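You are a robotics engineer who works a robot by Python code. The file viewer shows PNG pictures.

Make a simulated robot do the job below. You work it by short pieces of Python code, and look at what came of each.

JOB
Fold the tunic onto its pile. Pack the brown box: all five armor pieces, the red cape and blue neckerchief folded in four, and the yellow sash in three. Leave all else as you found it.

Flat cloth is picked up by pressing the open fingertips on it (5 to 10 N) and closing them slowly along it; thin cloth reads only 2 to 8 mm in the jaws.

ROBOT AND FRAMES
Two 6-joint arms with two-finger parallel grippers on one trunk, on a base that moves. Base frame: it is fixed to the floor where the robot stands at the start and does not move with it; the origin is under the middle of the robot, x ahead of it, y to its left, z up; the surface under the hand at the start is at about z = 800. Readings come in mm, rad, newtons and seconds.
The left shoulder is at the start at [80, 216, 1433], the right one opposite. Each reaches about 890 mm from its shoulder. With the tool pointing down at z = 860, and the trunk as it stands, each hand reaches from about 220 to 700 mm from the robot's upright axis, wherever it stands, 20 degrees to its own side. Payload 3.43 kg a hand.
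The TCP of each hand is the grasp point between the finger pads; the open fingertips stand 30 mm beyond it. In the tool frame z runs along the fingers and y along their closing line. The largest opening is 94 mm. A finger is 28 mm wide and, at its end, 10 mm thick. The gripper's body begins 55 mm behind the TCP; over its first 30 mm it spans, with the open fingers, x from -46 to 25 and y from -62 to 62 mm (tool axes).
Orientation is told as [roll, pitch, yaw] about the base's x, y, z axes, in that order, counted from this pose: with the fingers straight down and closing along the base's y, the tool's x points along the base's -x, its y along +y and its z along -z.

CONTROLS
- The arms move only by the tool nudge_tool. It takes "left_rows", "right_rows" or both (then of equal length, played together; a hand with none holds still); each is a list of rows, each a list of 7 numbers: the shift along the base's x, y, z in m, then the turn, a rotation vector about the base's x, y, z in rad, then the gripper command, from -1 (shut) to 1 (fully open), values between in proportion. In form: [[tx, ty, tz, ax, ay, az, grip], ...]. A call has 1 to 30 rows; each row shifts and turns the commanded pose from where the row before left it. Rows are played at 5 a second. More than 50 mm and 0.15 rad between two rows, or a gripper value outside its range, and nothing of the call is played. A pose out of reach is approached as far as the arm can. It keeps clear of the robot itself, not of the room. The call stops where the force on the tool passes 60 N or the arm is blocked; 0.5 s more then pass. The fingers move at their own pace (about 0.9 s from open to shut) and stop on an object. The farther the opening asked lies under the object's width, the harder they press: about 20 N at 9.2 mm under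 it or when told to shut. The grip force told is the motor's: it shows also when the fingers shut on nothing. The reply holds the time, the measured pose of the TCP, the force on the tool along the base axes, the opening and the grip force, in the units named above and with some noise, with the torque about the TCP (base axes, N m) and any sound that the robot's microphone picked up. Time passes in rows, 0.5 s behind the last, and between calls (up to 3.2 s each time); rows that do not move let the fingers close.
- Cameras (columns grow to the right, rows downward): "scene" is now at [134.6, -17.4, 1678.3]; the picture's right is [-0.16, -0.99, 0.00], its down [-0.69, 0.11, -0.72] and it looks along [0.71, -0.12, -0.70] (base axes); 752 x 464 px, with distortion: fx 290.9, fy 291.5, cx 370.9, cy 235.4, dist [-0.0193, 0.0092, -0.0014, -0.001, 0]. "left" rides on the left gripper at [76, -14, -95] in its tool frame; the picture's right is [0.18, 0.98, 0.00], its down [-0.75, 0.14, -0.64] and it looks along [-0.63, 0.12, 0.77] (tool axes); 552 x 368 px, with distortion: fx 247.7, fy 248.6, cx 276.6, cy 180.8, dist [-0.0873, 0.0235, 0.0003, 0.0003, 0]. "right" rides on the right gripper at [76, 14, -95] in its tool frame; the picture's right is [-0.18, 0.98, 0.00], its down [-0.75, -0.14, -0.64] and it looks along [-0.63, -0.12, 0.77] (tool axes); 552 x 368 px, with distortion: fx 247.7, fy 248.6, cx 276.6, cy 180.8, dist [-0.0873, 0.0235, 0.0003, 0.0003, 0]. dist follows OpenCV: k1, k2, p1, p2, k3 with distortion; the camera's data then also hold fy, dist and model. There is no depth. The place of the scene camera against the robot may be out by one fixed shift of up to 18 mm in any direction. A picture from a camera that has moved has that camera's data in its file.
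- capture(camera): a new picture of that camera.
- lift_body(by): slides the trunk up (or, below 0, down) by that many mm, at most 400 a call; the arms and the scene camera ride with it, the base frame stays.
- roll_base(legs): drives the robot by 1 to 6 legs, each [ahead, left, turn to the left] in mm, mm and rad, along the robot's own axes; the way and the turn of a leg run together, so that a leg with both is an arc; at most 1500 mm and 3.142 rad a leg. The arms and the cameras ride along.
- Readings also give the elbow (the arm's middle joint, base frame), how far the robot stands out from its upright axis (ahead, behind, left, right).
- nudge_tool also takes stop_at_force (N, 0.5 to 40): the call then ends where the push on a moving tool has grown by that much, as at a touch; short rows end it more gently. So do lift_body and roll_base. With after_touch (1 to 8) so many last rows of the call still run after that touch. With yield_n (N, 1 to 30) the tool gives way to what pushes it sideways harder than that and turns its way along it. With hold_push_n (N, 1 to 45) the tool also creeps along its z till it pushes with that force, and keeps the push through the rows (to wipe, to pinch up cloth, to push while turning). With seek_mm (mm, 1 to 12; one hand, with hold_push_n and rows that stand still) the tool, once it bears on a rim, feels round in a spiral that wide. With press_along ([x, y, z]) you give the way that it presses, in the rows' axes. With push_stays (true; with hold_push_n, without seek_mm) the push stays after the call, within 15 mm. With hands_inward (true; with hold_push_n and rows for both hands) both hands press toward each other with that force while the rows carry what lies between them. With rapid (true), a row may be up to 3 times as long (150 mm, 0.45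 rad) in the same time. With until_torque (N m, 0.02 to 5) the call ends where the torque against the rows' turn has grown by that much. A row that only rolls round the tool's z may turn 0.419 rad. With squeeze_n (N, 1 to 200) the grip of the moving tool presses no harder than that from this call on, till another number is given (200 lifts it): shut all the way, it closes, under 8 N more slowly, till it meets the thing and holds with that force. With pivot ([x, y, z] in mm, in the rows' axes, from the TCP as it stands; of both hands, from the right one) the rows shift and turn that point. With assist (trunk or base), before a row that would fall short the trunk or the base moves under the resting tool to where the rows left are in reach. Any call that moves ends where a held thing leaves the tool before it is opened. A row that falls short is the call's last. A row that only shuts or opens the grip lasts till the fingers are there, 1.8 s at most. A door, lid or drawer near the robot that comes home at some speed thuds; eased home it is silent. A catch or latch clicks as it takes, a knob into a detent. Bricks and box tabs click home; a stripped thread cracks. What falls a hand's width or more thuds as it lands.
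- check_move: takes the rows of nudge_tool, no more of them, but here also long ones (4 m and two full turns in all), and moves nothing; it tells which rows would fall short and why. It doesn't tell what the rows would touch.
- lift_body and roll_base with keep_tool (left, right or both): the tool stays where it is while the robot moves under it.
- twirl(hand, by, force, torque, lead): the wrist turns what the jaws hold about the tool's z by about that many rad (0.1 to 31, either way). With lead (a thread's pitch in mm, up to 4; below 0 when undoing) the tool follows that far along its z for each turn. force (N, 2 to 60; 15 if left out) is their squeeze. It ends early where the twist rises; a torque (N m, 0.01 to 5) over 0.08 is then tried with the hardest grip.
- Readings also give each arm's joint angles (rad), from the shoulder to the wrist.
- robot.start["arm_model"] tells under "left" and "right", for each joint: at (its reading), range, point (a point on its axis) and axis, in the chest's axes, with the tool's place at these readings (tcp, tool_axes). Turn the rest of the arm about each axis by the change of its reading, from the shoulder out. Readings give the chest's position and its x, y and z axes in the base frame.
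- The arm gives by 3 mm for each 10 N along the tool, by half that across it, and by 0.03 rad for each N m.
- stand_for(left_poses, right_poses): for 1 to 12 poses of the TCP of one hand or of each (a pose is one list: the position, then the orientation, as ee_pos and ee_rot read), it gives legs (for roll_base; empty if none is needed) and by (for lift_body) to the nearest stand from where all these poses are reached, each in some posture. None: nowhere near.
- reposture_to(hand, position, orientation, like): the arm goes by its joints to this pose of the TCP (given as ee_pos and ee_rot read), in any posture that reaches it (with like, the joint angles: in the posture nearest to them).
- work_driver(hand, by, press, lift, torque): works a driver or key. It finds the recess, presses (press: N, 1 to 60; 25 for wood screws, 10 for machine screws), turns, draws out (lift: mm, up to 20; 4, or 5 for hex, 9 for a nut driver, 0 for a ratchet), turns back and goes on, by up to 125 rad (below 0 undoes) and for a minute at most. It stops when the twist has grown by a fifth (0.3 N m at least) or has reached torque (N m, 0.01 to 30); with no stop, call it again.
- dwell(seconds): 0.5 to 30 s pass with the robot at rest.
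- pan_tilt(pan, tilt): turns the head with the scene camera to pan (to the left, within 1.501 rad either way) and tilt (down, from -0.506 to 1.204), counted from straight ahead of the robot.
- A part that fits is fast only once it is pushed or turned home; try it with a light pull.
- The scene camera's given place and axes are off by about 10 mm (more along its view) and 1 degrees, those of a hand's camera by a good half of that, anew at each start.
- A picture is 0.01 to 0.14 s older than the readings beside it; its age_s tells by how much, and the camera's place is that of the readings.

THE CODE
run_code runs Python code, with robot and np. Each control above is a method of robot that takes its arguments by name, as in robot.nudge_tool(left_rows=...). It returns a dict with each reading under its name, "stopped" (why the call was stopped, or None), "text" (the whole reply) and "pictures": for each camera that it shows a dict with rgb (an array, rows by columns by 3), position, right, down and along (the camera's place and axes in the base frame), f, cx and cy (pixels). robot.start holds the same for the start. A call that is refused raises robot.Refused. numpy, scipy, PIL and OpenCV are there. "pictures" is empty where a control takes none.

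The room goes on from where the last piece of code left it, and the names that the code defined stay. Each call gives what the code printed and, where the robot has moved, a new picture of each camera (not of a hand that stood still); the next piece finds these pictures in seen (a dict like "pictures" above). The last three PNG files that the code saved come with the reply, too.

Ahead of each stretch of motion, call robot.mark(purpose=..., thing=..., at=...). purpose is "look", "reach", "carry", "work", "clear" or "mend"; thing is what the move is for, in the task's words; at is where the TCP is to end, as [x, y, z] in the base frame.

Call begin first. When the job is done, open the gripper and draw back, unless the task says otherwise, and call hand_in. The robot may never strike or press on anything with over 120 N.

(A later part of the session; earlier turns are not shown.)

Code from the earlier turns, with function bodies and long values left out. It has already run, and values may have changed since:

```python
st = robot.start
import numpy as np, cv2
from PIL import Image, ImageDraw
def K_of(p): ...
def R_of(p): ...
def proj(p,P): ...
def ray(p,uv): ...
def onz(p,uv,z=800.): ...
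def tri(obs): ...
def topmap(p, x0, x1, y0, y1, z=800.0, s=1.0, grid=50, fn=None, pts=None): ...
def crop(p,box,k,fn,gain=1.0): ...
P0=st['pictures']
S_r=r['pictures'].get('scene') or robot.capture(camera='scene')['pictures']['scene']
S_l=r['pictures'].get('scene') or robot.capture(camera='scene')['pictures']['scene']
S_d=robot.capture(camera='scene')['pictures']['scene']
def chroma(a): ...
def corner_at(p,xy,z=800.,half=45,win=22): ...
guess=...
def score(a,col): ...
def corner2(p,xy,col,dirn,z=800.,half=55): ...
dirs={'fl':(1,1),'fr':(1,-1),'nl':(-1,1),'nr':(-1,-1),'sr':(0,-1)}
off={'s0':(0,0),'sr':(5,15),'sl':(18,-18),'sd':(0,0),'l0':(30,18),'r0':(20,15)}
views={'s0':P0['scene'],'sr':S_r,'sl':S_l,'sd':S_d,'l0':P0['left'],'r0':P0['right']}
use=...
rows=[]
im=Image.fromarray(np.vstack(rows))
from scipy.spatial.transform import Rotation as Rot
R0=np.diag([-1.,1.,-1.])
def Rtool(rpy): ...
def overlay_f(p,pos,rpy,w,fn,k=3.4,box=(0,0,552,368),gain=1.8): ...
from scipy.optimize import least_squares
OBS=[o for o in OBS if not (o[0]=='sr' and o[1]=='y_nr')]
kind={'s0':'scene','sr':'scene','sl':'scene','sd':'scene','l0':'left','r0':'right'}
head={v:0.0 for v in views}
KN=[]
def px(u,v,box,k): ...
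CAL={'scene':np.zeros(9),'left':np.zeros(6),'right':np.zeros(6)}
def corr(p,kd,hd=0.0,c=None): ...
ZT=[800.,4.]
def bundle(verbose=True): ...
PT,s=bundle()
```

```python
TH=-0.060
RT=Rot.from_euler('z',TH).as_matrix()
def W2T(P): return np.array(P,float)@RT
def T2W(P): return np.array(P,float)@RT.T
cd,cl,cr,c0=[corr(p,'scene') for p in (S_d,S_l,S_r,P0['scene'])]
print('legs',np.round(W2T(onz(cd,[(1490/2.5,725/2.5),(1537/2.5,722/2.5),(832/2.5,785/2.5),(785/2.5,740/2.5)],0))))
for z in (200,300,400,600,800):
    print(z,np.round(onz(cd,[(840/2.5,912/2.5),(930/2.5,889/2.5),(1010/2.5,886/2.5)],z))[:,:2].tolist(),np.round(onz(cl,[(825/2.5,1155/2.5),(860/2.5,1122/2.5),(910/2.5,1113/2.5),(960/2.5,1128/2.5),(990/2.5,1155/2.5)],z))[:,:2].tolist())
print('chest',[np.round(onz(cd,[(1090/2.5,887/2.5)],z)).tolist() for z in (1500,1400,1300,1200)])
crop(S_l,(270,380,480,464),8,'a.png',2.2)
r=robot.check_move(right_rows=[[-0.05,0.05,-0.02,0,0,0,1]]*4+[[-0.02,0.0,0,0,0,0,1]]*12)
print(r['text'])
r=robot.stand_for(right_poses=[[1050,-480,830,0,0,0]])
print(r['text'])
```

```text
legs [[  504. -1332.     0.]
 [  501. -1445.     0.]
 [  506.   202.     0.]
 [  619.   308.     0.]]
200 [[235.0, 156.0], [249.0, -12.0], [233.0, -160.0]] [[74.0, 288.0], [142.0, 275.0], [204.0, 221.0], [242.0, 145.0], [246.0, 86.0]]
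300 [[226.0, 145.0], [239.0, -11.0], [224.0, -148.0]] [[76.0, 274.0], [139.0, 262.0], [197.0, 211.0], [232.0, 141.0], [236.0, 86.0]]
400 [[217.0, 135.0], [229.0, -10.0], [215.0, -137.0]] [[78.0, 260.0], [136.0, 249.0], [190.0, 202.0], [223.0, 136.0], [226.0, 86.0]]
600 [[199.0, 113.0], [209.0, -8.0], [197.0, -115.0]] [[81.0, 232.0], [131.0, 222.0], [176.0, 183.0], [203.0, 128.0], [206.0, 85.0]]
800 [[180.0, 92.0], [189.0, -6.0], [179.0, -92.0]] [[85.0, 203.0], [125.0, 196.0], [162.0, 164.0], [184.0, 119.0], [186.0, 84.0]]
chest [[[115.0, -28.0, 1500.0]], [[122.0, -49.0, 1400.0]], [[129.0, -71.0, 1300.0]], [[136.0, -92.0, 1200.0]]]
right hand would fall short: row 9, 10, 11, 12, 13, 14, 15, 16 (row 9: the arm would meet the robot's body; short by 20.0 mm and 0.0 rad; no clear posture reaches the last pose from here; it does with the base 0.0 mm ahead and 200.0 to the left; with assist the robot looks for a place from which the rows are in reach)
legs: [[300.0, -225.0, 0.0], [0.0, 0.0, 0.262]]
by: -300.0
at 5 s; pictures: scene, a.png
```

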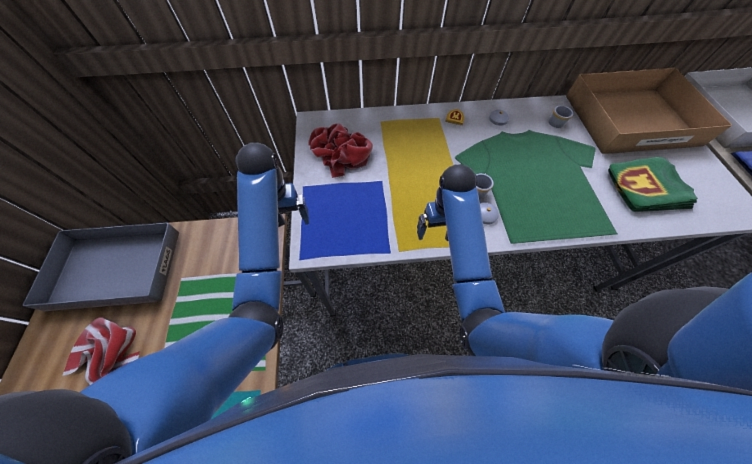

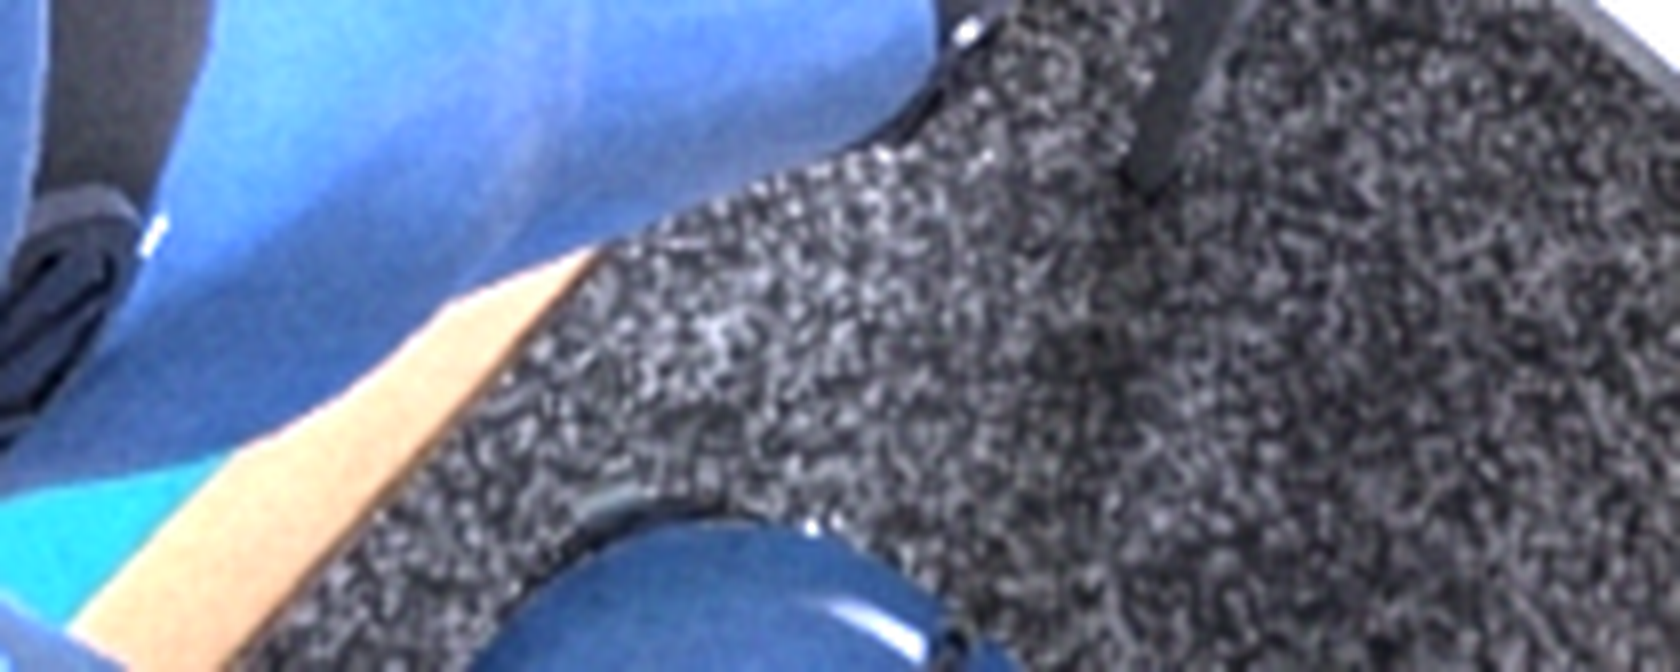

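```python
AM=st['arm_model']
def fk(hand,q):
    m=AM[hand]; R=np.eye(3); t=np.zeros(3); pts=[]
    for i in range(7):
        a=np.array(m['axis'][i]); p=np.array(m['point'][i]); pts.append(R@p+t)
        if np.linalg.norm(a)<.5: continue
        Ri=Rot.from_rotvec(a/np.linalg.norm(a)*(q[i]-m['at'][i])).as_matrix()
        t=t+R@(p-Ri@p); R=R@Ri
    return R@np.array(m['tcp'])+t, R@np.array(m['tool_axes']).T, np.array(pts)
def ik(hand,P,R,q0=None):
    m=AM[hand]; idx=[0,1,3,4,5,6]
    q0=np.array(m['at'] if q0 is None else q0,float)
    lo=np.array([m['range'][i][0] for i in idx]); hi=np.array([m['range'][i][1] for i in idx])
    def f(x):
        q=np.zeros(7); q[idx]=x; p,Rr,_=fk(hand,q)
        return np.r_[p-P,200*Rot.from_matrix(Rr@R.T).as_rotvec()]
    s=least_squares(f,np.clip(q0[idx],lo+1e-3,hi-1e-3),bounds=(lo,hi),max_nfev=60)
    q=np.zeros(7); q[idx]=s.x
    return q,np.linalg.norm(s.fun)
def Ryt(yaw=0,tilt=0,az=0):
    # tool pointing down, turned by yaw about z; then leaned so that the fingers point by tilt toward azimuth az
    ax=np.array([np.sin(az),-np.cos(az),0.])
    return Rot.from_rotvec(ax*tilt).as_matrix()@Rot.from_euler('z',yaw).as_matrix()@R0
print(Ryt(0,0.5,0)[:,2])
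for zc in (1435,1335,1285,1235,1185,1135):
    out=[]
    for tilt in (0,0.26,0.52,0.79):
        ok=[x for x in range(150,950,20) if ik('right',np.array([x,-216,825-zc]),Ryt(0,tilt,0))[1]<1]
        out.append((min(ok),max(ok)) if ok else None)
    print(zc,out,'elbow z min',min(fk('right',ik('right',np.array([x,-216,825-zc]),Ryt(0,0.26,0))[0])[2][3][2]+zc for x in (400,500,600)).round())
cur=np.array([478.3,-240.4,932.])
for z in (760,850,950,1050,1150):
    rows=[list((np.array([400,0,z])-cur)/1000)+[0,0,0,1]]+[[-0.015,0,0,0,0,0,1]]*24
    t=robot.check_move(right_rows=rows)['text']; print(z,t[:200])
```

```text
[ 0.47942554  0.         -0.87758256]
1435 [(150, 630), (150, 670), (150, 710), (150, 710)] elbow z min 1072.0
1335 [(150, 690), (150, 730), (150, 770), (190, 790)] elbow z min 972.0
1285 [(170, 710), (210, 750), (170, 790), (210, 830)] elbow z min 921.0
1235 [(590, 730), (310, 770), (330, 810), (270, 850)] elbow z min 869.0
1185 [(650, 730), (550, 790), (390, 830), (390, 870)] elbow z min 819.0
1135 [(690, 750), (630, 790), (430, 850), (450, 890)] elbow z min 769.0
760 right hand would fall short: row 15, 16, 17, 18, 19, 20, 21, 22, 23, 24, 25 (row 15: the arm would meet the robot's body; short by 8.0 mm and 0.0 rad; no clear posture reaches the last pose from here;
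850 right hand would fall short: row 15, 16, 17, 18, 19, 20, 21, 22, 23, 24, 25 (row 15: the arm would meet the robot's body; short by 8.0 mm and 0.0 rad; no clear posture reaches the last pose from here;
950 right hand would fall short: row 15, 16, 17, 18, 19, 20, 21, 22, 23, 24, 25 (row 15: the arm would meet the robot's body; short by 8.0 mm and 0.0 rad; no clear posture reaches the last pose from here;
1050 right hand would fall short: row 1, 2, 3, 4, 5, 6, 7, 8, 9, 10, 11, 12, 13, 14, 15, 16, 17, 18, 19, 20, 21, 22, 23, 24, 25 (row 1: joint 5 at its end (1 is at the shoulder); short by 175.0 mm and 0.0 
1150 right hand would fall short: row 1, 2, 3, 4, 5, 6, 7, 8, 9, 10, 11, 12, 13, 14, 15, 16, 17, 18, 19, 20, 21, 22, 23, 24, 25 (row 1: joint 5 at its end (1 is at the shoulder); short by 263.0 mm and 0.0
at 5 s; pictures: scene
```

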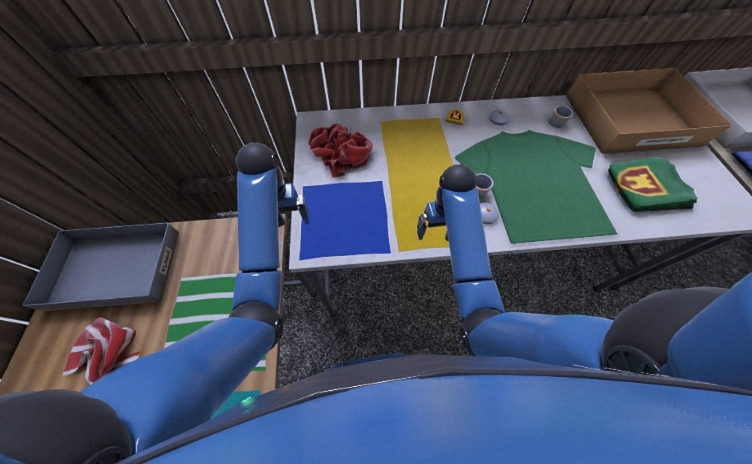

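```python
from scipy.spatial.transform import Slerp
from scipy.interpolate import PchipInterpolator, CubicSpline
S=robot.capture(camera='scene')
print([k for k in S.keys()])
def upd(r):
    global S
    if 'left_ee_pos' in r: S=r
    return r
def pose(h): return W2T(S[h+'_ee_pos']), RT.T@Rtool(S[h+'_ee_rot'])
def base():
    b=S['robot x, y, heading']; c=S['chest position']; ax=np.array(S['chest axes'])
    return np.r_[W2T([b[0],b[1],0])[:2],b[2]-TH]
def toT(q):
    q=dict(q)
    for k in ('position','right','down','along'): q[k]=W2T(q[k])
    return q
def heading(): return S['robot x, y, heading'][2]
def camT(p,name,hd=None): return toT(corr(p,name,heading() if hd is None else hd))
RAW={}
def cam(name,n=1):
    ps=[upd(robot.capture(camera=name))['pictures'][name] for i in range(n)]
    p=dict(ps[-1])
    if n>1: p['rgb']=np.mean([q['rgb'].astype(float) for q in ps],0).round().astype(np.uint8)
    RAW[name]=p
    return camT(p,name)
def gv(w): return float(np.clip(w/47.-1,-1,1))
GRIP={'left':94.,'right':94.}
def interp(h,wps,n=None,v=40.,w=0.12,start=None,ease=True,tk=None):
    # wps: list of (P,R,width); returns per-row list of (P,R,width)
    P0_,R0_=pose(h) if start is None else start[:2]
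    g0=GRIP[h] if start is None or len(start)<3 else start[2]
    Ps=[np.array(P0_,float)];Rs=[R0_];Gs=[g0]
    for wp in wps:
        Ps.append(np.array(wp[0],float) if wp[0] is not None else Ps[-1]); Rs.append(wp[1] if len(wp)>1 and wp[1] is not None else Rs[-1]); Gs.append(wp[2] if len(wp)>2 and wp[2] is not None else Gs[-1])
    Ps=np.array(Ps); rr=Rot.from_matrix(np.array(Rs))
    d=np.array([max(np.linalg.norm(Ps[i+1]-Ps[i])/v,(rr[i+1]*rr[i].inv()).magnitude()/w,1e-3) for i in range(len(Ps)-1)])
    t=np.r_[0,np.cumsum(d)]; T=t[-1]
    if n is None: n=int(np.ceil(T*1.08+(1.5 if ease else 0)))
    t=t/T if tk is None else np.array(tk,float)
    s=np.arange(1,n+1)/n
    if ease and n>3:
        sp=np.ones(n); sp[0]=.5; sp[-1]=.4
        if n>8: sp[1]=.85; sp[-2]=.75
        s=np.cumsum(sp)/sp.sum()
    s=np.clip(s,0,1); t[-1]=1.0
    PP=PchipInterpolator(t,Ps)(s); RR=Slerp(t,rr)(s).as_matrix(); GG=np.interp(s,t,Gs)
    return [(PP[i],RR[i],GG[i]) for i in range(n)]
def mkrows(h,seq):
    P,R=pose(h); rows=[]
    for Pn,Rn,g in seq:
        dp=T2W(np.array(Pn)-P)/1000; dr=T2W(Rot.from_matrix(Rn@R.T).as_rotvec())
        rows.append([*map(float,dp),*map(float,dr),gv(g)]); P,R=np.array(Pn,float),Rn
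    return rows
def brief(r=None):
    r=r or S
    s=f"t={r['time']} stopped={r['stopped']} base={np.round(base(),3).tolist()} chest z={r['chest position'][2]}"
    for h in ('left','right'):
        P,R=pose(h)
        s+=f"\n {h}: P={np.round(P,1).tolist()} z={np.round(R[:,2],2).tolist()} y={np.round(R[:,1],2).tolist()} F={r[h+'_contact_force']} w={r[h+'_width']} gf={r[h+'_gripper_force']} q={r[h+'_joint angles']}"
    known=('time','left_','right_','trunk travel','robot x','stands out','chest','head pan')
    ex=[l for l in r['text'].split('\n') if not l.startswith(known)]
    if ex: s+='\n '+' | '.join(ex)
    print(s)
def check(L=None,R=None):
    kw={}
    if L: kw['left_rows']=mkrows('left',L)[:30]
    if R: kw['right_rows']=mkrows('right',R)[:30]
    return robot.check_move(**kw)['text']
def play(L=None,R=None,show=True,**opt):
    n=max(len(L or []),len(R or []))
    if L: L=L+[L[-1]]*(n-len(L))
    if R: R=R+[R[-1]]*(n-len(R))
    rl=mkrows('left',L) if L else None; rr=mkrows('right',R) if R else None
    for rows in (rl,rr):
        if rows and not opt.get('rapid'):
            a=np.array(rows); assert np.linalg.norm(a[:,:3],axis=1).max()<=.05 and np.linalg.norm(a[:,3:6],axis=1).max()<=.15,(np.linalg.norm(a[:,:3],axis=1).max(),np.linalg.norm(a[:,3:6],axis=1).max())
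    for i in range(0,n,30):
        kw=dict(opt)
        if L: kw['left_rows']=rl[i:i+30]
        if R: kw['right_rows']=rr[i:i+30]
        r=upd(robot.nudge_tool(**kw))
        if r['stopped']: break
    if L: GRIP['left']=L[-1][2]
    if R: GRIP['right']=R[-1][2]
    if show: brief(r)
    return r
def mark(purpose,thing,at): robot.mark(purpose=purpose,thing=thing,at=[float(x) for x in T2W(at)])
def leg_to(u,v,hd):
    b=base(); d=np.array([u-b[0],v-b[1]]); dh=hd-b[2]
    # constant-twist arc
    c,s=np.cos(b[2]),np.sin(b[2]); loc=np.array([c*d[0]+s*d[1],-s*d[0]+c*d[1]])
    if abs(dh)>1e-4:
        V=np.array([[np.sin(dh),-(1-np.cos(dh))],[1-np.cos(dh),np.sin(dh)]])/dh; loc=np.linalg.solve(V,loc)
    return [float(loc[0]),float(loc[1]),float(dh)]
def segd(a,b,c,d):
    t=np.linspace(0,1,25)[:,None]; A=a+(b-a)*t; B=c+(d-c)*t
    return np.linalg.norm(A[:,None]-B[None],axis=2).min()
def sim(b,zc,L=None,R=None,verbose=False):
    Rb=Rot.from_euler('z',b[2]).as_matrix(); o=np.array([b[0],b[1],zc]); q={'left':None,'right':None}; out=[]
    for i in range(max(len(L or []),len(R or []))):
        ch={};e=0;row=[]
        for h,seq in (('left',L),('right',R)):
            if not seq: continue
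            P,Rr=seq[min(i,len(seq)-1)][:2]
            q[h],err=ik(h,(np.array(P)-o)@Rb,Rb.T@Rr,q[h]); tcp,Rt,pts=fk(h,q[h]); ch[h]=[pts[1],pts[3],pts[5],tcp-50*Rt[:,2]]
            col=min(np.linalg.norm((pts[3]+(pts[5]-pts[3])*t)[:2]) for t in np.linspace(0,1,9))
            row+=[round(err,1),round(q[h][3],2),round(q[h][5],2),round(col)]
        if len(ch)==2: row.append(round(min(segd(ch['left'][a],ch['left'][a+1],ch['right'][c],ch['right'][c+1]) for a in range(3) for c in range(3))))
        out.append(row)
    return out
upd(robot.dwell(seconds=0.5)) if 'left_ee_pos' not in S else None
brief()
sT=camT(S_r,'scene'); topmap(sT,420,1200,-1420,-330,z=802,s=1.6,fn='a.png')
def foldarc(P,Q,R0_,tilt1,n=5,hfac=0.9,g=0,z1=None,tilt0=0.):
    P=np.array(P,float);Q=np.array(Q,float); d=(Q-P)[:2]; Ld=np.linalg.norm(d); e=np.r_[d/Ld,0]; ax=np.cross([0,0,1.],e); out=[]
    for a in np.linspace(0,np.pi,n):
        f=(1-np.cos(a))/2
        X=P+(Q-P)*f+np.array([0,0,hfac*Ld/2*np.sin(a)])
        out.append((X,Rot.from_rotvec(ax*(tilt1*a/np.pi)).as_matrix()@R0_,g))
    return out
for b in [(290,-540,0),(290,-580,0),(280,-600,.25),(270,-650,.5)]:
    Rr=foldarc((850,-394,828),(850,-710,840),Ryt(np.pi/2),0.7); Ll=foldarc((515,-485,828),(515,-615,840),Ryt(-np.pi/2),0.5)
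    print(b); [print('  ',x) for x in sim(b,1345,Ll,Rr)]
```

```text
['stopped', 'text', 'taken', 'pictures']
t=5.8 stopped=None base=[3.328, -3.707, 0.058] chest z=1435.3
 left: P=[527.8, 204.8, 997.6] z=[0.0, 0.0, -1.0] y=[-0.06, 1.0, 0.0] F=[-0.5, 0.0, -0.7] w=93.8 gf=0.1 q=[-0.093, 0.34, 0.0, 1.653, 0.0, -1.993, 0.093]
 right: P=[492.0, -211.3, 932.2] z=[-0.0, -0.0, -1.0] y=[-0.06, 1.0, 0.0] F=[0.7, -1.2, 0.9] w=93.8 gf=0.0 q=[0.063, 0.133, 0.0, 1.731, 0.0, -1.864, -0.061]
(290, -540, 0)
   [np.float64(0.0), np.float64(2.19), np.float64(-1.81), 204, np.float64(0.0), np.float64(0.51), np.float64(-1.37), 320, 164]
   [np.float64(11.1), np.float64(2.24), np.float64(-2.01), 190, np.float64(0.0), np.float64(1.26), np.float64(-1.79), 304, 133]
   [np.float64(44.5), np.float64(2.17), np.float64(-2.01), 171, np.float64(0.0), np.float64(1.6), np.float64(-1.97), 320, 150]
   [np.float64(57.6), np.float64(1.95), np.float64(-2.01), 157, np.float64(0.0), np.float64(1.58), np.float64(-1.93), 336, 133]
   [np.float64(51.0), np.float64(1.66), np.float64(-2.01), 151, np.float64(0.0), np.float64(1.23), np.float64(-1.72), 348, 108]
(290, -580, 0)
   [np.float64(0.0), np.float64(2.25), np.float64(-1.78), 217, np.float64(10.9), np.float64(0.22), np.float64(-1.19), 330, 200]
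   [np.float64(6.0), np.float64(2.31), np.float64(-2.01), 203, np.float64(0.0), np.float64(1.13), np.float64(-1.73), 305, 148]
   [np.float64(40.2), np.float64(2.26), np.float64(-2.01), 183, np.float64(0.0), np.float64(1.55), np.float64(-1.93), 315, 172]
   [np.float64(55.8), np.float64(2.07), np.float64(-2.01), 166, np.float64(0.0), np.float64(1.58), np.float64(-1.89), 327, 162]
   [np.float64(51.9), np.float64(1.8), np.float64(-2.01), 158, np.float64(0.0), np.float64(1.26), np.float64(-1.67), 335, 137]
(280, -600, 0.25)
   [np.float64(0.0), np.float64(2.14), np.float64(-1.83), 213, np.float64(0.0), np.float64(0.66), np.float64(-1.44), 340, 174]
   [np.float64(7.7), np.float64(2.21), np.float64(-2.01), 198, np.float64(0.0), np.float64(1.34), np.float64(-1.81), 322, 158]
   [np.float64(37.0), np.float64(2.16), np.float64(-2.01), 173, np.float64(0.0), np.float64(1.72), np.float64(-1.99), 326, 170]
   [np.float64(48.4), np.float64(1.97), np.float64(-2.01), 152, np.float64(0.0), np.float64(1.74), np.float64(-1.94), 326, 148]
   [np.float64(41.0), np.float64(1.7), np.float64(-2.01), 141, np.float64(0.0), np.float64(1.43), np.float64(-1.73), 325, 116]
(270, -650, 0.5)
   [np.float64(0.0), np.float64(2.04), np.float64(-1.85), 215, np.float64(0.0), np.float64(0.82), np.float64(-1.51), 359, 180]
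   [np.float64(4.2), np.float64(2.12), np.float64(-2.01), 201, np.float64(0.0), np.float64(1.44), np.float64(-1.84), 340, 172]
   [np.float64(27.7), np.float64(2.09), np.float64(-2.01), 174, np.float64(0.5), np.float64(1.82), np.float64(-2.01), 333, 174]
   [np.float64(35.1), np.float64(1.92), np.float64(-2.01), 148, np.float64(0.0), np.float64(1.86), np.float64(-1.96), 318, 146]
   [np.float64(24.9), np.float64(1.68), np.float64(-2.01), 133, np.float64(0.0), np.float64(1.56), np.float64(-1.74), 307, 110]
at 6 s; pictures: scene, a.png
```

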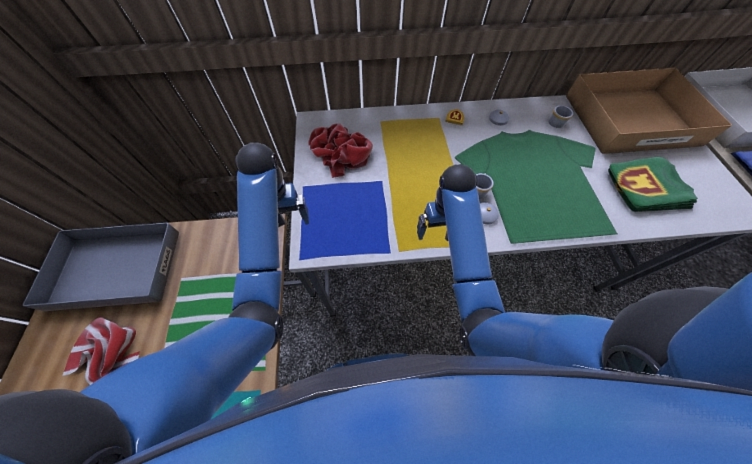

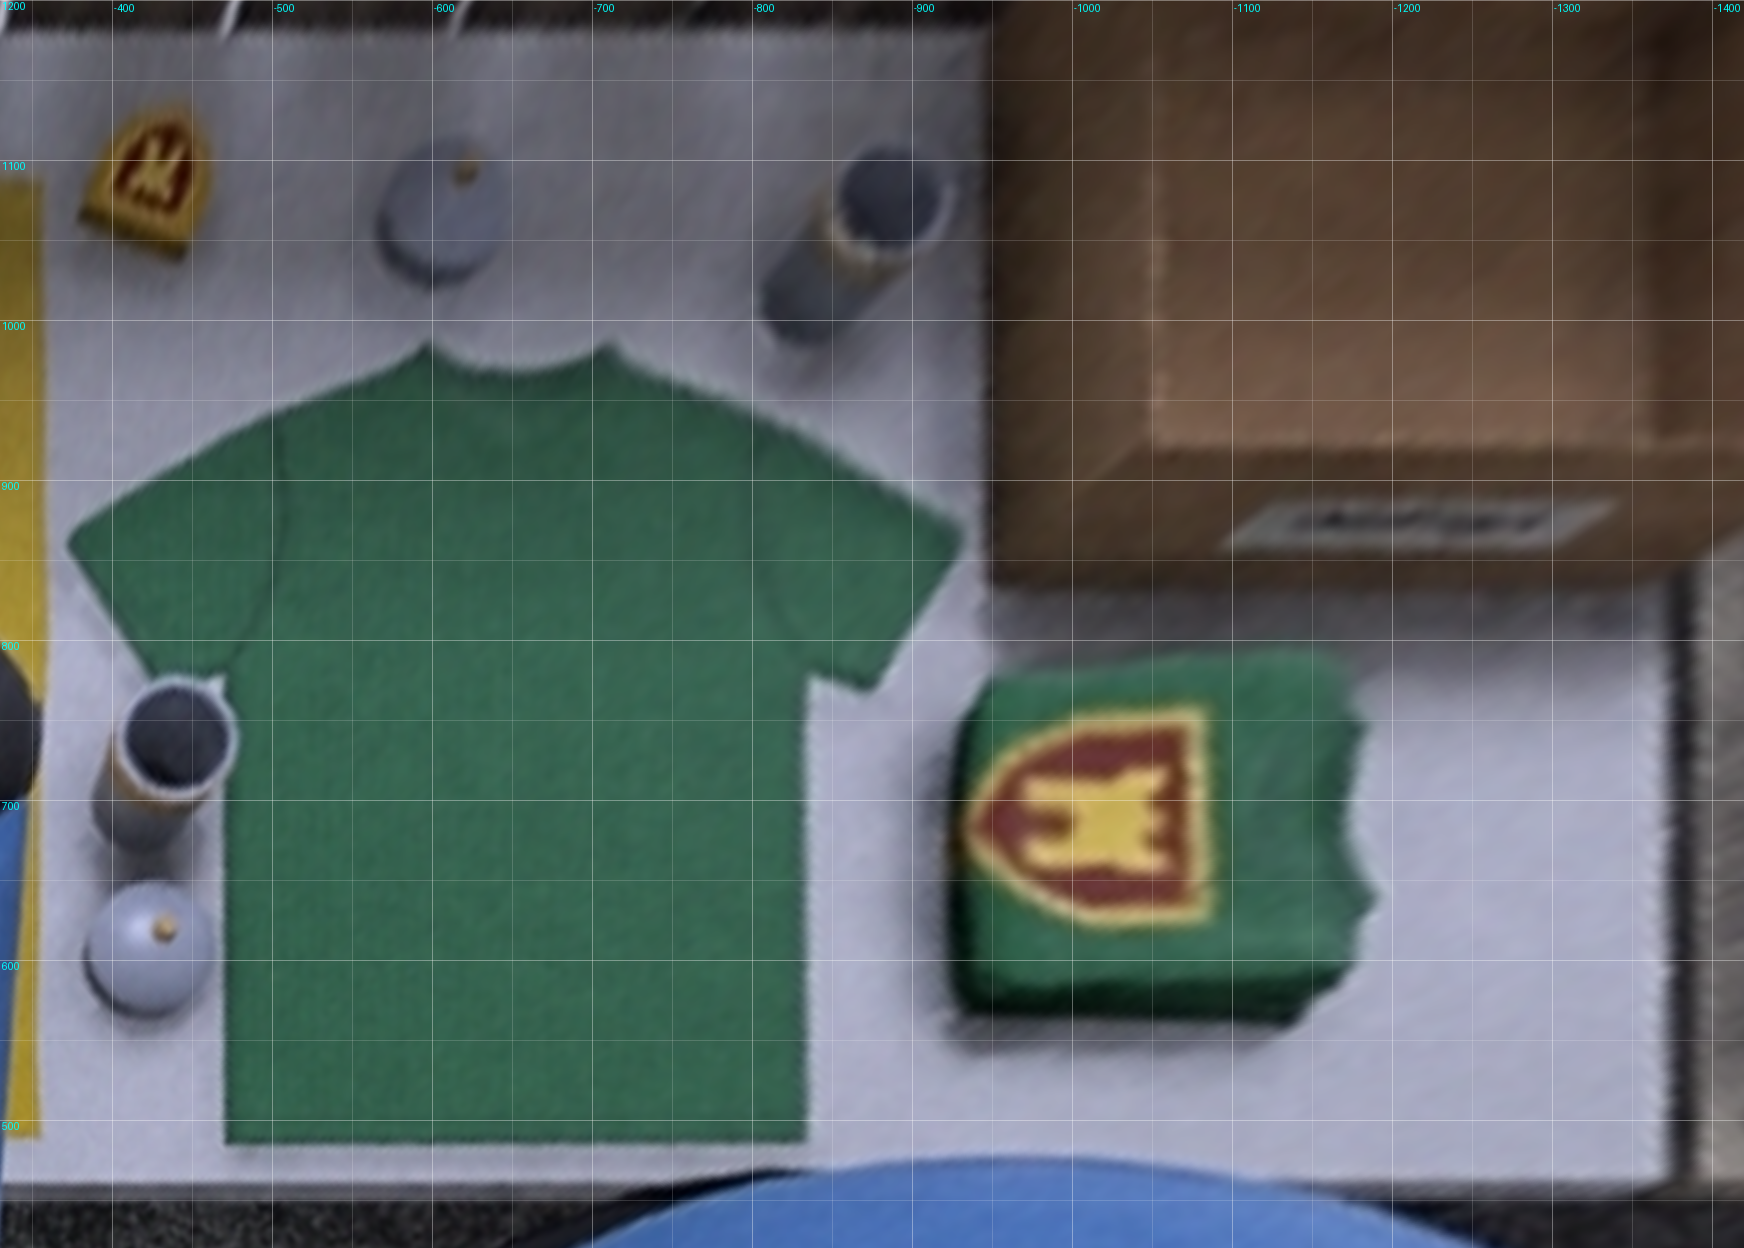

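```python
b=(285,-555,0.0)
Rr=foldarc((832,-402,828),(832,-700,840),Ryt(np.radians(110)),0.5); Ll=foldarc((540,-482,828),(540,-620,840),Ryt(-np.pi/2),0.0)
[print('  ',[float(y) for y in x]) for x in sim(b,1355,Ll,Rr)]
mark('reach','tunic',[492+282,-211-551,932])
r=upd(robot.roll_base(legs=[leg_to(*b)])); brief(r)
r=upd(robot.pan_tilt(pan=-0.2,tilt=1.05))
sT=cam('scene',3); topmap(sT,420,1200,-1420,-100,z=800,s=1.4,fn='a.png')
```

```text
[0.0, 2.15, -1.79, 218.0, 0.0, 0.53, -1.36, 311.0, 148.0]
   [0.0, 2.24, -1.95, 212.0, 0.0, 1.23, -1.77, 294.0, 132.0]
   [5.6, 2.22, -2.01, 199.0, 0.0, 1.59, -1.97, 306.0, 151.0]
   [0.0, 2.07, -2.0, 187.0, 0.0, 1.63, -1.93, 316.0, 156.0]
   [0.0, 1.92, -1.86, 182.0, 0.0, 1.37, -1.7, 320.0, 161.0]
t=9.4 stopped=None base=[282.714, -540.42, 0.007] chest z=1435.3
 left: P=[818.2, -363.8, 997.7] z=[0.0, -0.0, -1.0] y=[-0.01, 1.0, -0.0] F=[-0.9, -0.3, -0.7] w=93.8 gf=0.1 q=[-0.093, 0.34, 0.0, 1.653, 0.0, -1.993, 0.093]
 right: P=[759.9, -777.4, 932.8] z=[0.0, -0.0, -1.0] y=[-0.01, 1.0, -0.0] F=[1.5, 0.8, 2.5] w=93.8 gf=0.1 q=[0.063, 0.133, 0.0, 1.731, 0.0, -1.866, -0.061]
at 10 s; pictures: scene, right, left, a.png
```

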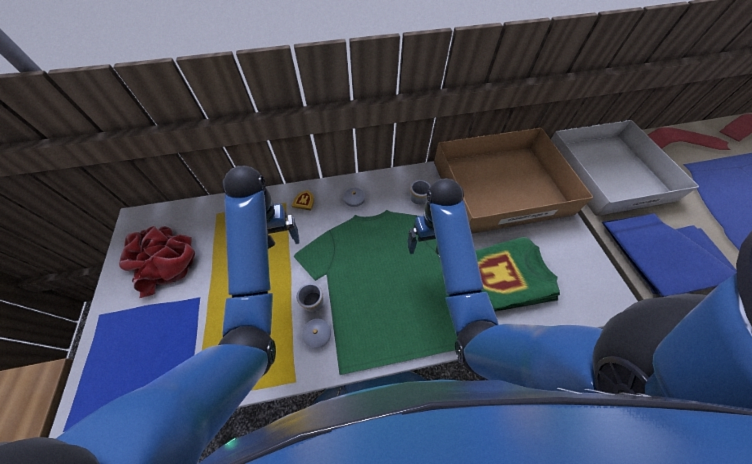

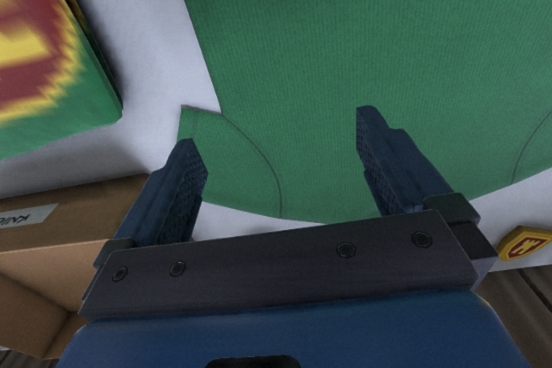

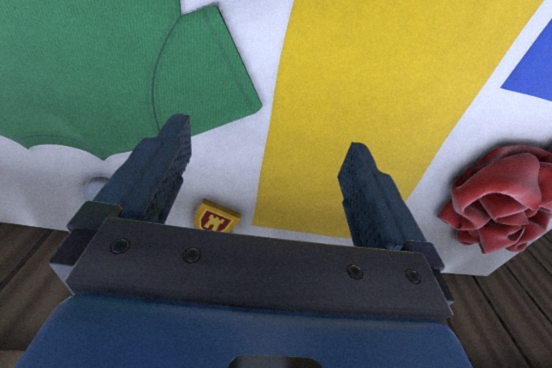

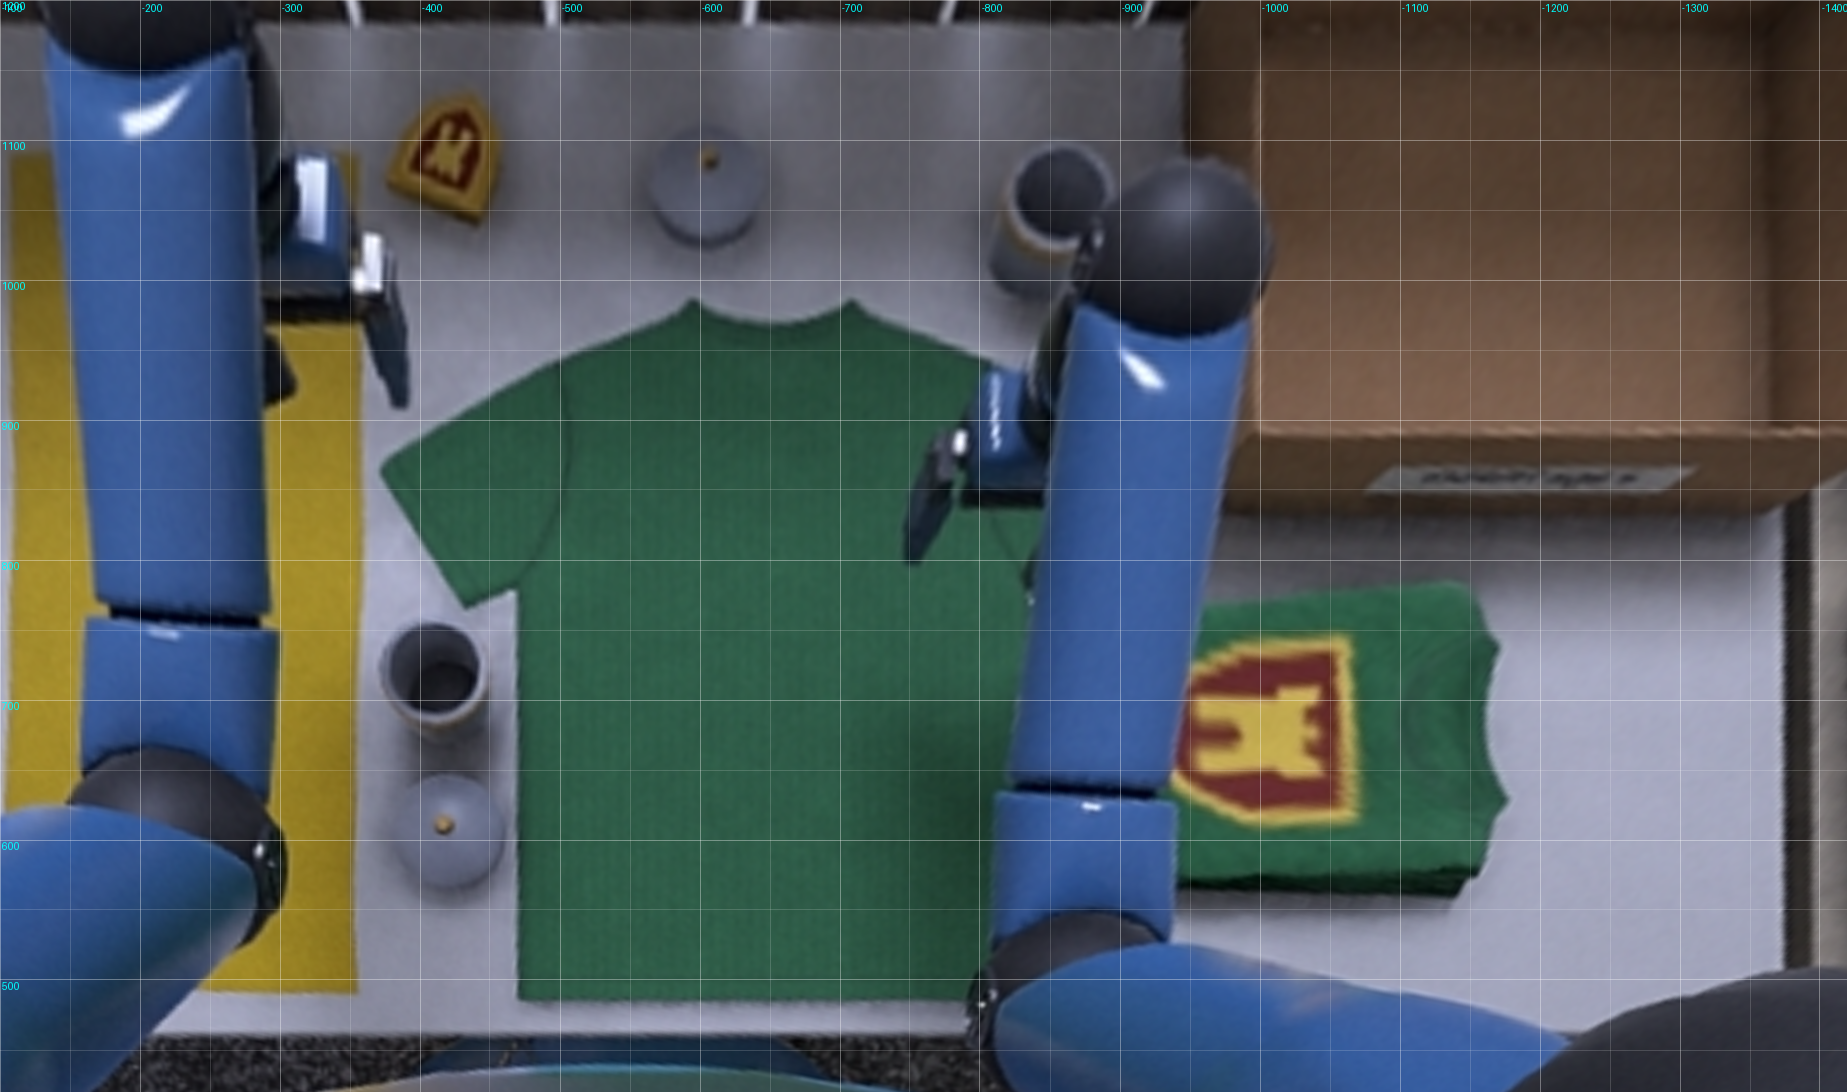

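```python
S1=dict(RAW['scene']); cam('left',3); L1=dict(RAW['left']); cam('right',3); R1=dict(RAW['right'])
hd1=heading()
for vn,p,kd in (('s1',S1,'scene'),('l1',L1,'left'),('r1',R1,'right')): views[vn]=p; kind[vn]=kd; head[vn]=hd1
guess2={k:v for k,v in PT.items()}; guess2['t_sl']=T2W([864,-372,0])[:2]; guess2['t_cl']=T2W([766,-433,0])[:2]; guess2['t_cr']=T2W([768,-872,0])[:2]
dirs.update(sl=(0.2,1),cl=(-1,0.3),cr=(-1,-0.3))
vs=[]
for vn,ks in (('s1',['b_fl','b_fr','y_fl','y_fr','y_nr','t_nl','t_sl','t_cl']),('l1',['y_fr','t_sl','t_cl','b_fr']),('r1',['t_cr']),('sd',['t_sl','t_cr']),('sr',['t_sl','t_cr'])):
    p=corr(views[vn],kind[vn],head[vn])
    for k in ks:
        W,uv,vis=corner2(p,guess2[k],{'t':'g'}.get(k[0],k[0]),dirs[k[2:]],z=799,half=45)
        d=np.linalg.norm(W[:2]-guess2[k]); print(vn,k,np.round(W[:2]-guess2[k],1),end='; '); vs.append(vis)
        if d<12: OBS.append((vn,k,uv))
Image.fromarray(np.hstack(vs)).save('b.png')
print(); PT,s=bundle()
print({k:np.round(W2T(np.r_[v,0])[:2]).tolist() for k,v in PT.items()})
crop(S1,(400,110,620,330),6,'a.png',1.4)
```

```text
s1 b_fl [-2.8  1.5]; s1 b_fr [-1.8  1.1]; s1 y_fl [0.9 2.6]; s1 y_fr [ 31.2 -45. ]; s1 y_nr [-1.9  3.1]; s1 t_nl [-2.   1.7]; s1 t_sl [44.6 45. ]; s1 t_cl [1928.7 -219. ]; l1 y_fr [-2.1  2.1]; l1 t_sl [44.6 45. ]; l1 t_cl [ 0.1 -0.5]; l1 b_fr [-0.8 -1.6]; r1 t_cr [-106.6   44.3]; sd t_sl [44.6 45. ]; sd t_cr [-73.   44.3]; sr t_sl [44.6 45. ]; Traceback (most recent call last):
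  File "code13", line 12, in <module>
    d=np.linalg.norm(W[:2]-guess2[k]); print(vn,k,np.round(W[:2]-guess2[k],1),end='; '); vs.append(vis)
                     ~^^^^
TypeError: 'NoneType' object is not subscriptable
at 10 s; pictures: none, as the robot has not moved
```

```python
OBS=[o for o in OBS if o[1]!='t_cl']
PT,s=bundle()
print({k:np.round(W2T(np.r_[v,0])[:2]).tolist() for k,v in PT.items()})
s1T,l1T,r1T=camT(S1,'scene'),camT(L1,'left'),camT(R1,'right')
topmap(l1T,720,1150,-720,-320,z=799,s=2.2,fn='b.png')
topmap(r1T,680,1080,-1150,-600,z=799,s=2.2,fn='c.png')
crop(S1,(400,110,620,330),5,'a.png',1.4)
```

```text
rms 0.6274442814839442 max 3.506750816563218 z 796.0816119051965
scene [-1.27  0.45 -0.08] [-5.2  0.8  7.7 -5.3  9.6 -2.6]
left [-0.51  0.23 -0.25] [ 4.8 -1.1 -1.7]
right [ 0.18  0.07 -0.53] [ 0.8  0.3 -0.6]
{'b_fl': [794.0, 160.0], 'b_fr': [774.0, -131.0], 'b_nl': [501.0, 181.0], 'b_nr': [482.0, -110.0], 't_nl': [458.0, -500.0], 't_nr': [438.0, -860.0], 't_sr': [806.0, -983.0], 'y_fl': [1082.0, -174.0], 'y_fr': [1067.0, -423.0], 'y_nl': [485.0, -136.0], 'y_nr': [470.0, -385.0]}
{'b_fl': [783.0, 208.0], 'b_fr': [781.0, -84.0], 'b_nl': [490.0, 211.0], 'b_nr': [488.0, -81.0], 't_nl': [487.0, -472.0], 't_nr': [488.0, -832.0], 't_sr': [864.0, -933.0], 'y_fl': [1091.0, -109.0], 'y_fr': [1090.0, -358.0], 'y_nl': [492.0, -107.0], 'y_nr': [492.0, -356.0]}
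at 10 s; pictures: b.png, c.png, a.png
```

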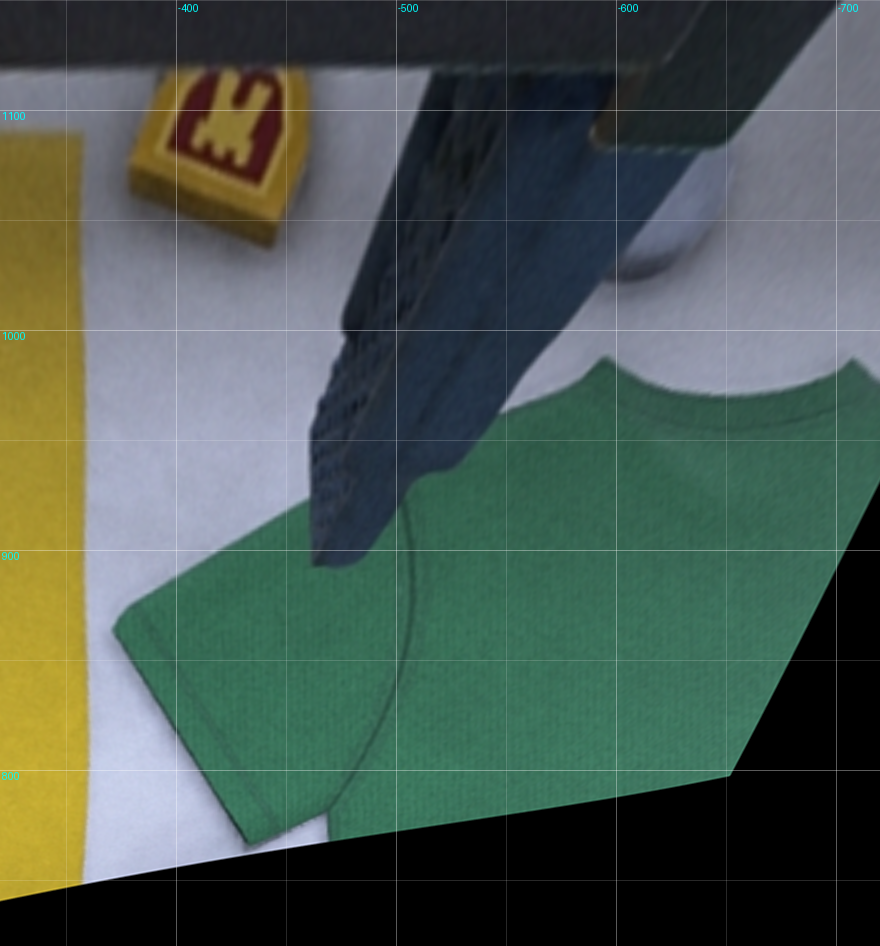

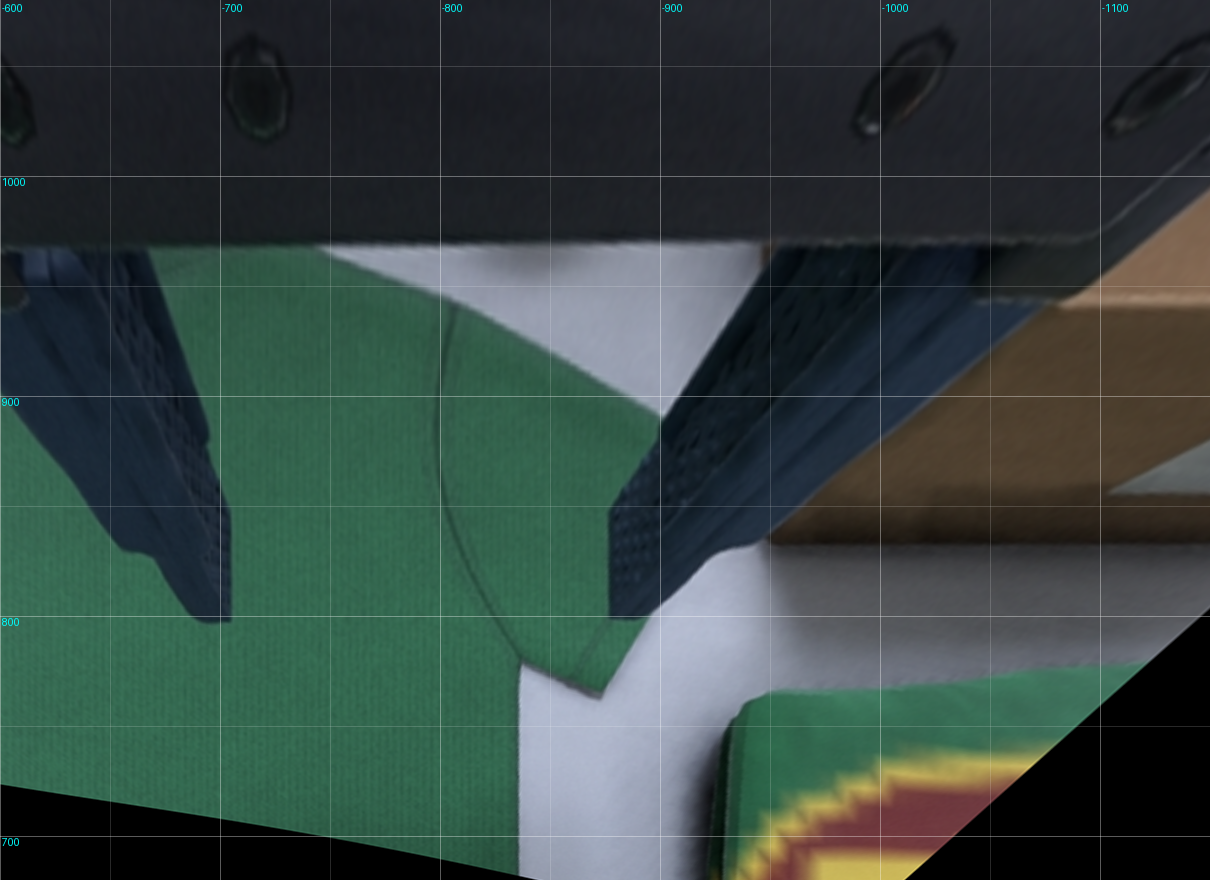

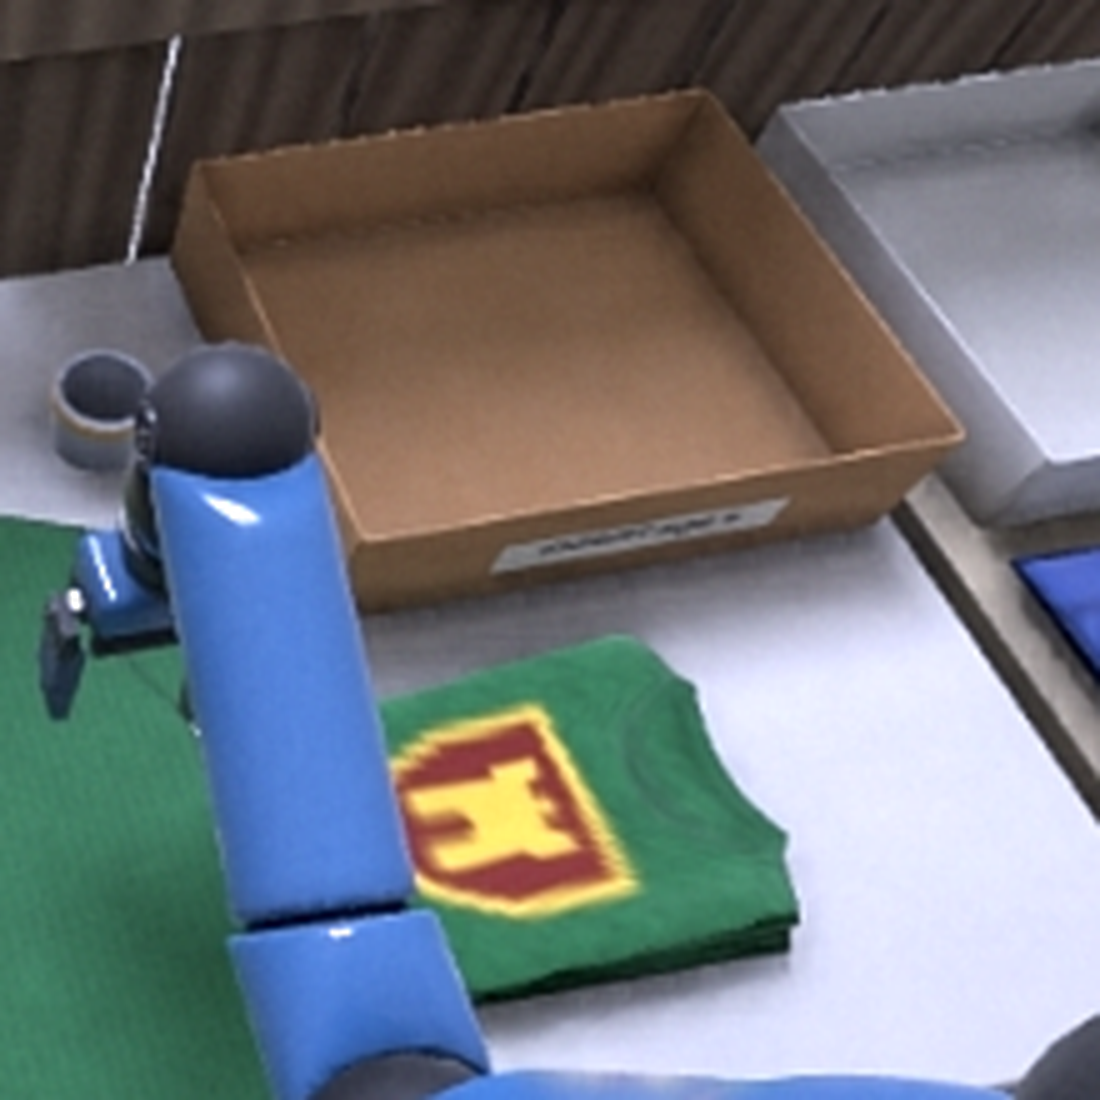

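```python
azs=np.radians(31.9)
RsL=Ryt(np.pi/2+azs); RhL=Ryt(-np.pi/2)
L=interp('left',[((700,-350,975),Ryt(-0.6),70),((519,-482,945),RhL,48)],n=18)
R=interp('right',[((790,-700,945),Ryt(0.75),80),((840,-398.5,945),RsL,50)],n=20,tk=[0,0.36,1])
print(check(L+[L[-1]]*2,R))
print(min(x[-1] for x in sim(base(),1435,L,R)))
mark('reach','tunic',[840,-398.5,865])
play(L,R)
r=upd(robot.lift_body(by=-80)); brief(r)
```

```text
left hand would fall short: row 4 (row 4: joint 5 at its end (1 is at the shoulder); short by 20.0 mm and 0.087 rad; another posture of the arm reaches the last pose; with assist the robot looks for a place from which the rows are in reach)
134
t=12.5 stopped=None base=[282.826, -540.613, 0.007] chest z=1435.3
 left: P=[774.8, -353.6, 985.5] z=[0.01, -0.0, -1.0] y=[0.21, 0.98, -0.0] F=[0.8, 0.7, -0.3] w=80.9 gf=0.1 q=[-0.073, 0.209, 0.0, 1.801, 0.002, -2.005, -0.147]
 right: P=[775.3, -746.3, 939.9] z=[-0.0, -0.0, -1.0] y=[-0.37, 0.93, -0.0] F=[1.0, 0.4, 0.0] w=87.0 gf=0.2 q=[-0.021, 0.175, 0.0, 1.702, -0.002, -1.876, -0.351]
 left hand out of reach, approached as far as the arm can: row 4 (row 4: joint 5 at its end (1 is at the shoulder); short by 20.0 mm and 0.087 rad) | left joints allow a turn about the tool's z of: [2.793, -3.142] | right joints allow a turn about the tool's z of: [3.316, -2.618]
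t=14.0 stopped=None base=[282.926, -540.607, 0.007] chest z=1355.1
 left: P=[775.1, -353.5, 906.0] z=[0.01, -0.0, -1.0] y=[0.21, 0.98, -0.0] F=[0.8, 0.8, -1.0] w=80.9 gf=0.1 q=[-0.073, 0.211, 0.0, 1.803, 0.002, -2.007, -0.147]
 right: P=[775.2, -746.1, 860.1] z=[-0.0, -0.0, -1.0] y=[-0.37, 0.93, -0.0] F=[2.0, 0.1, 2.2] w=87.0 gf=0.0 q=[-0.021, 0.175, 0.0, 1.703, -0.002, -1.878, -0.351]
at 14 s; pictures: scene, right, left
```

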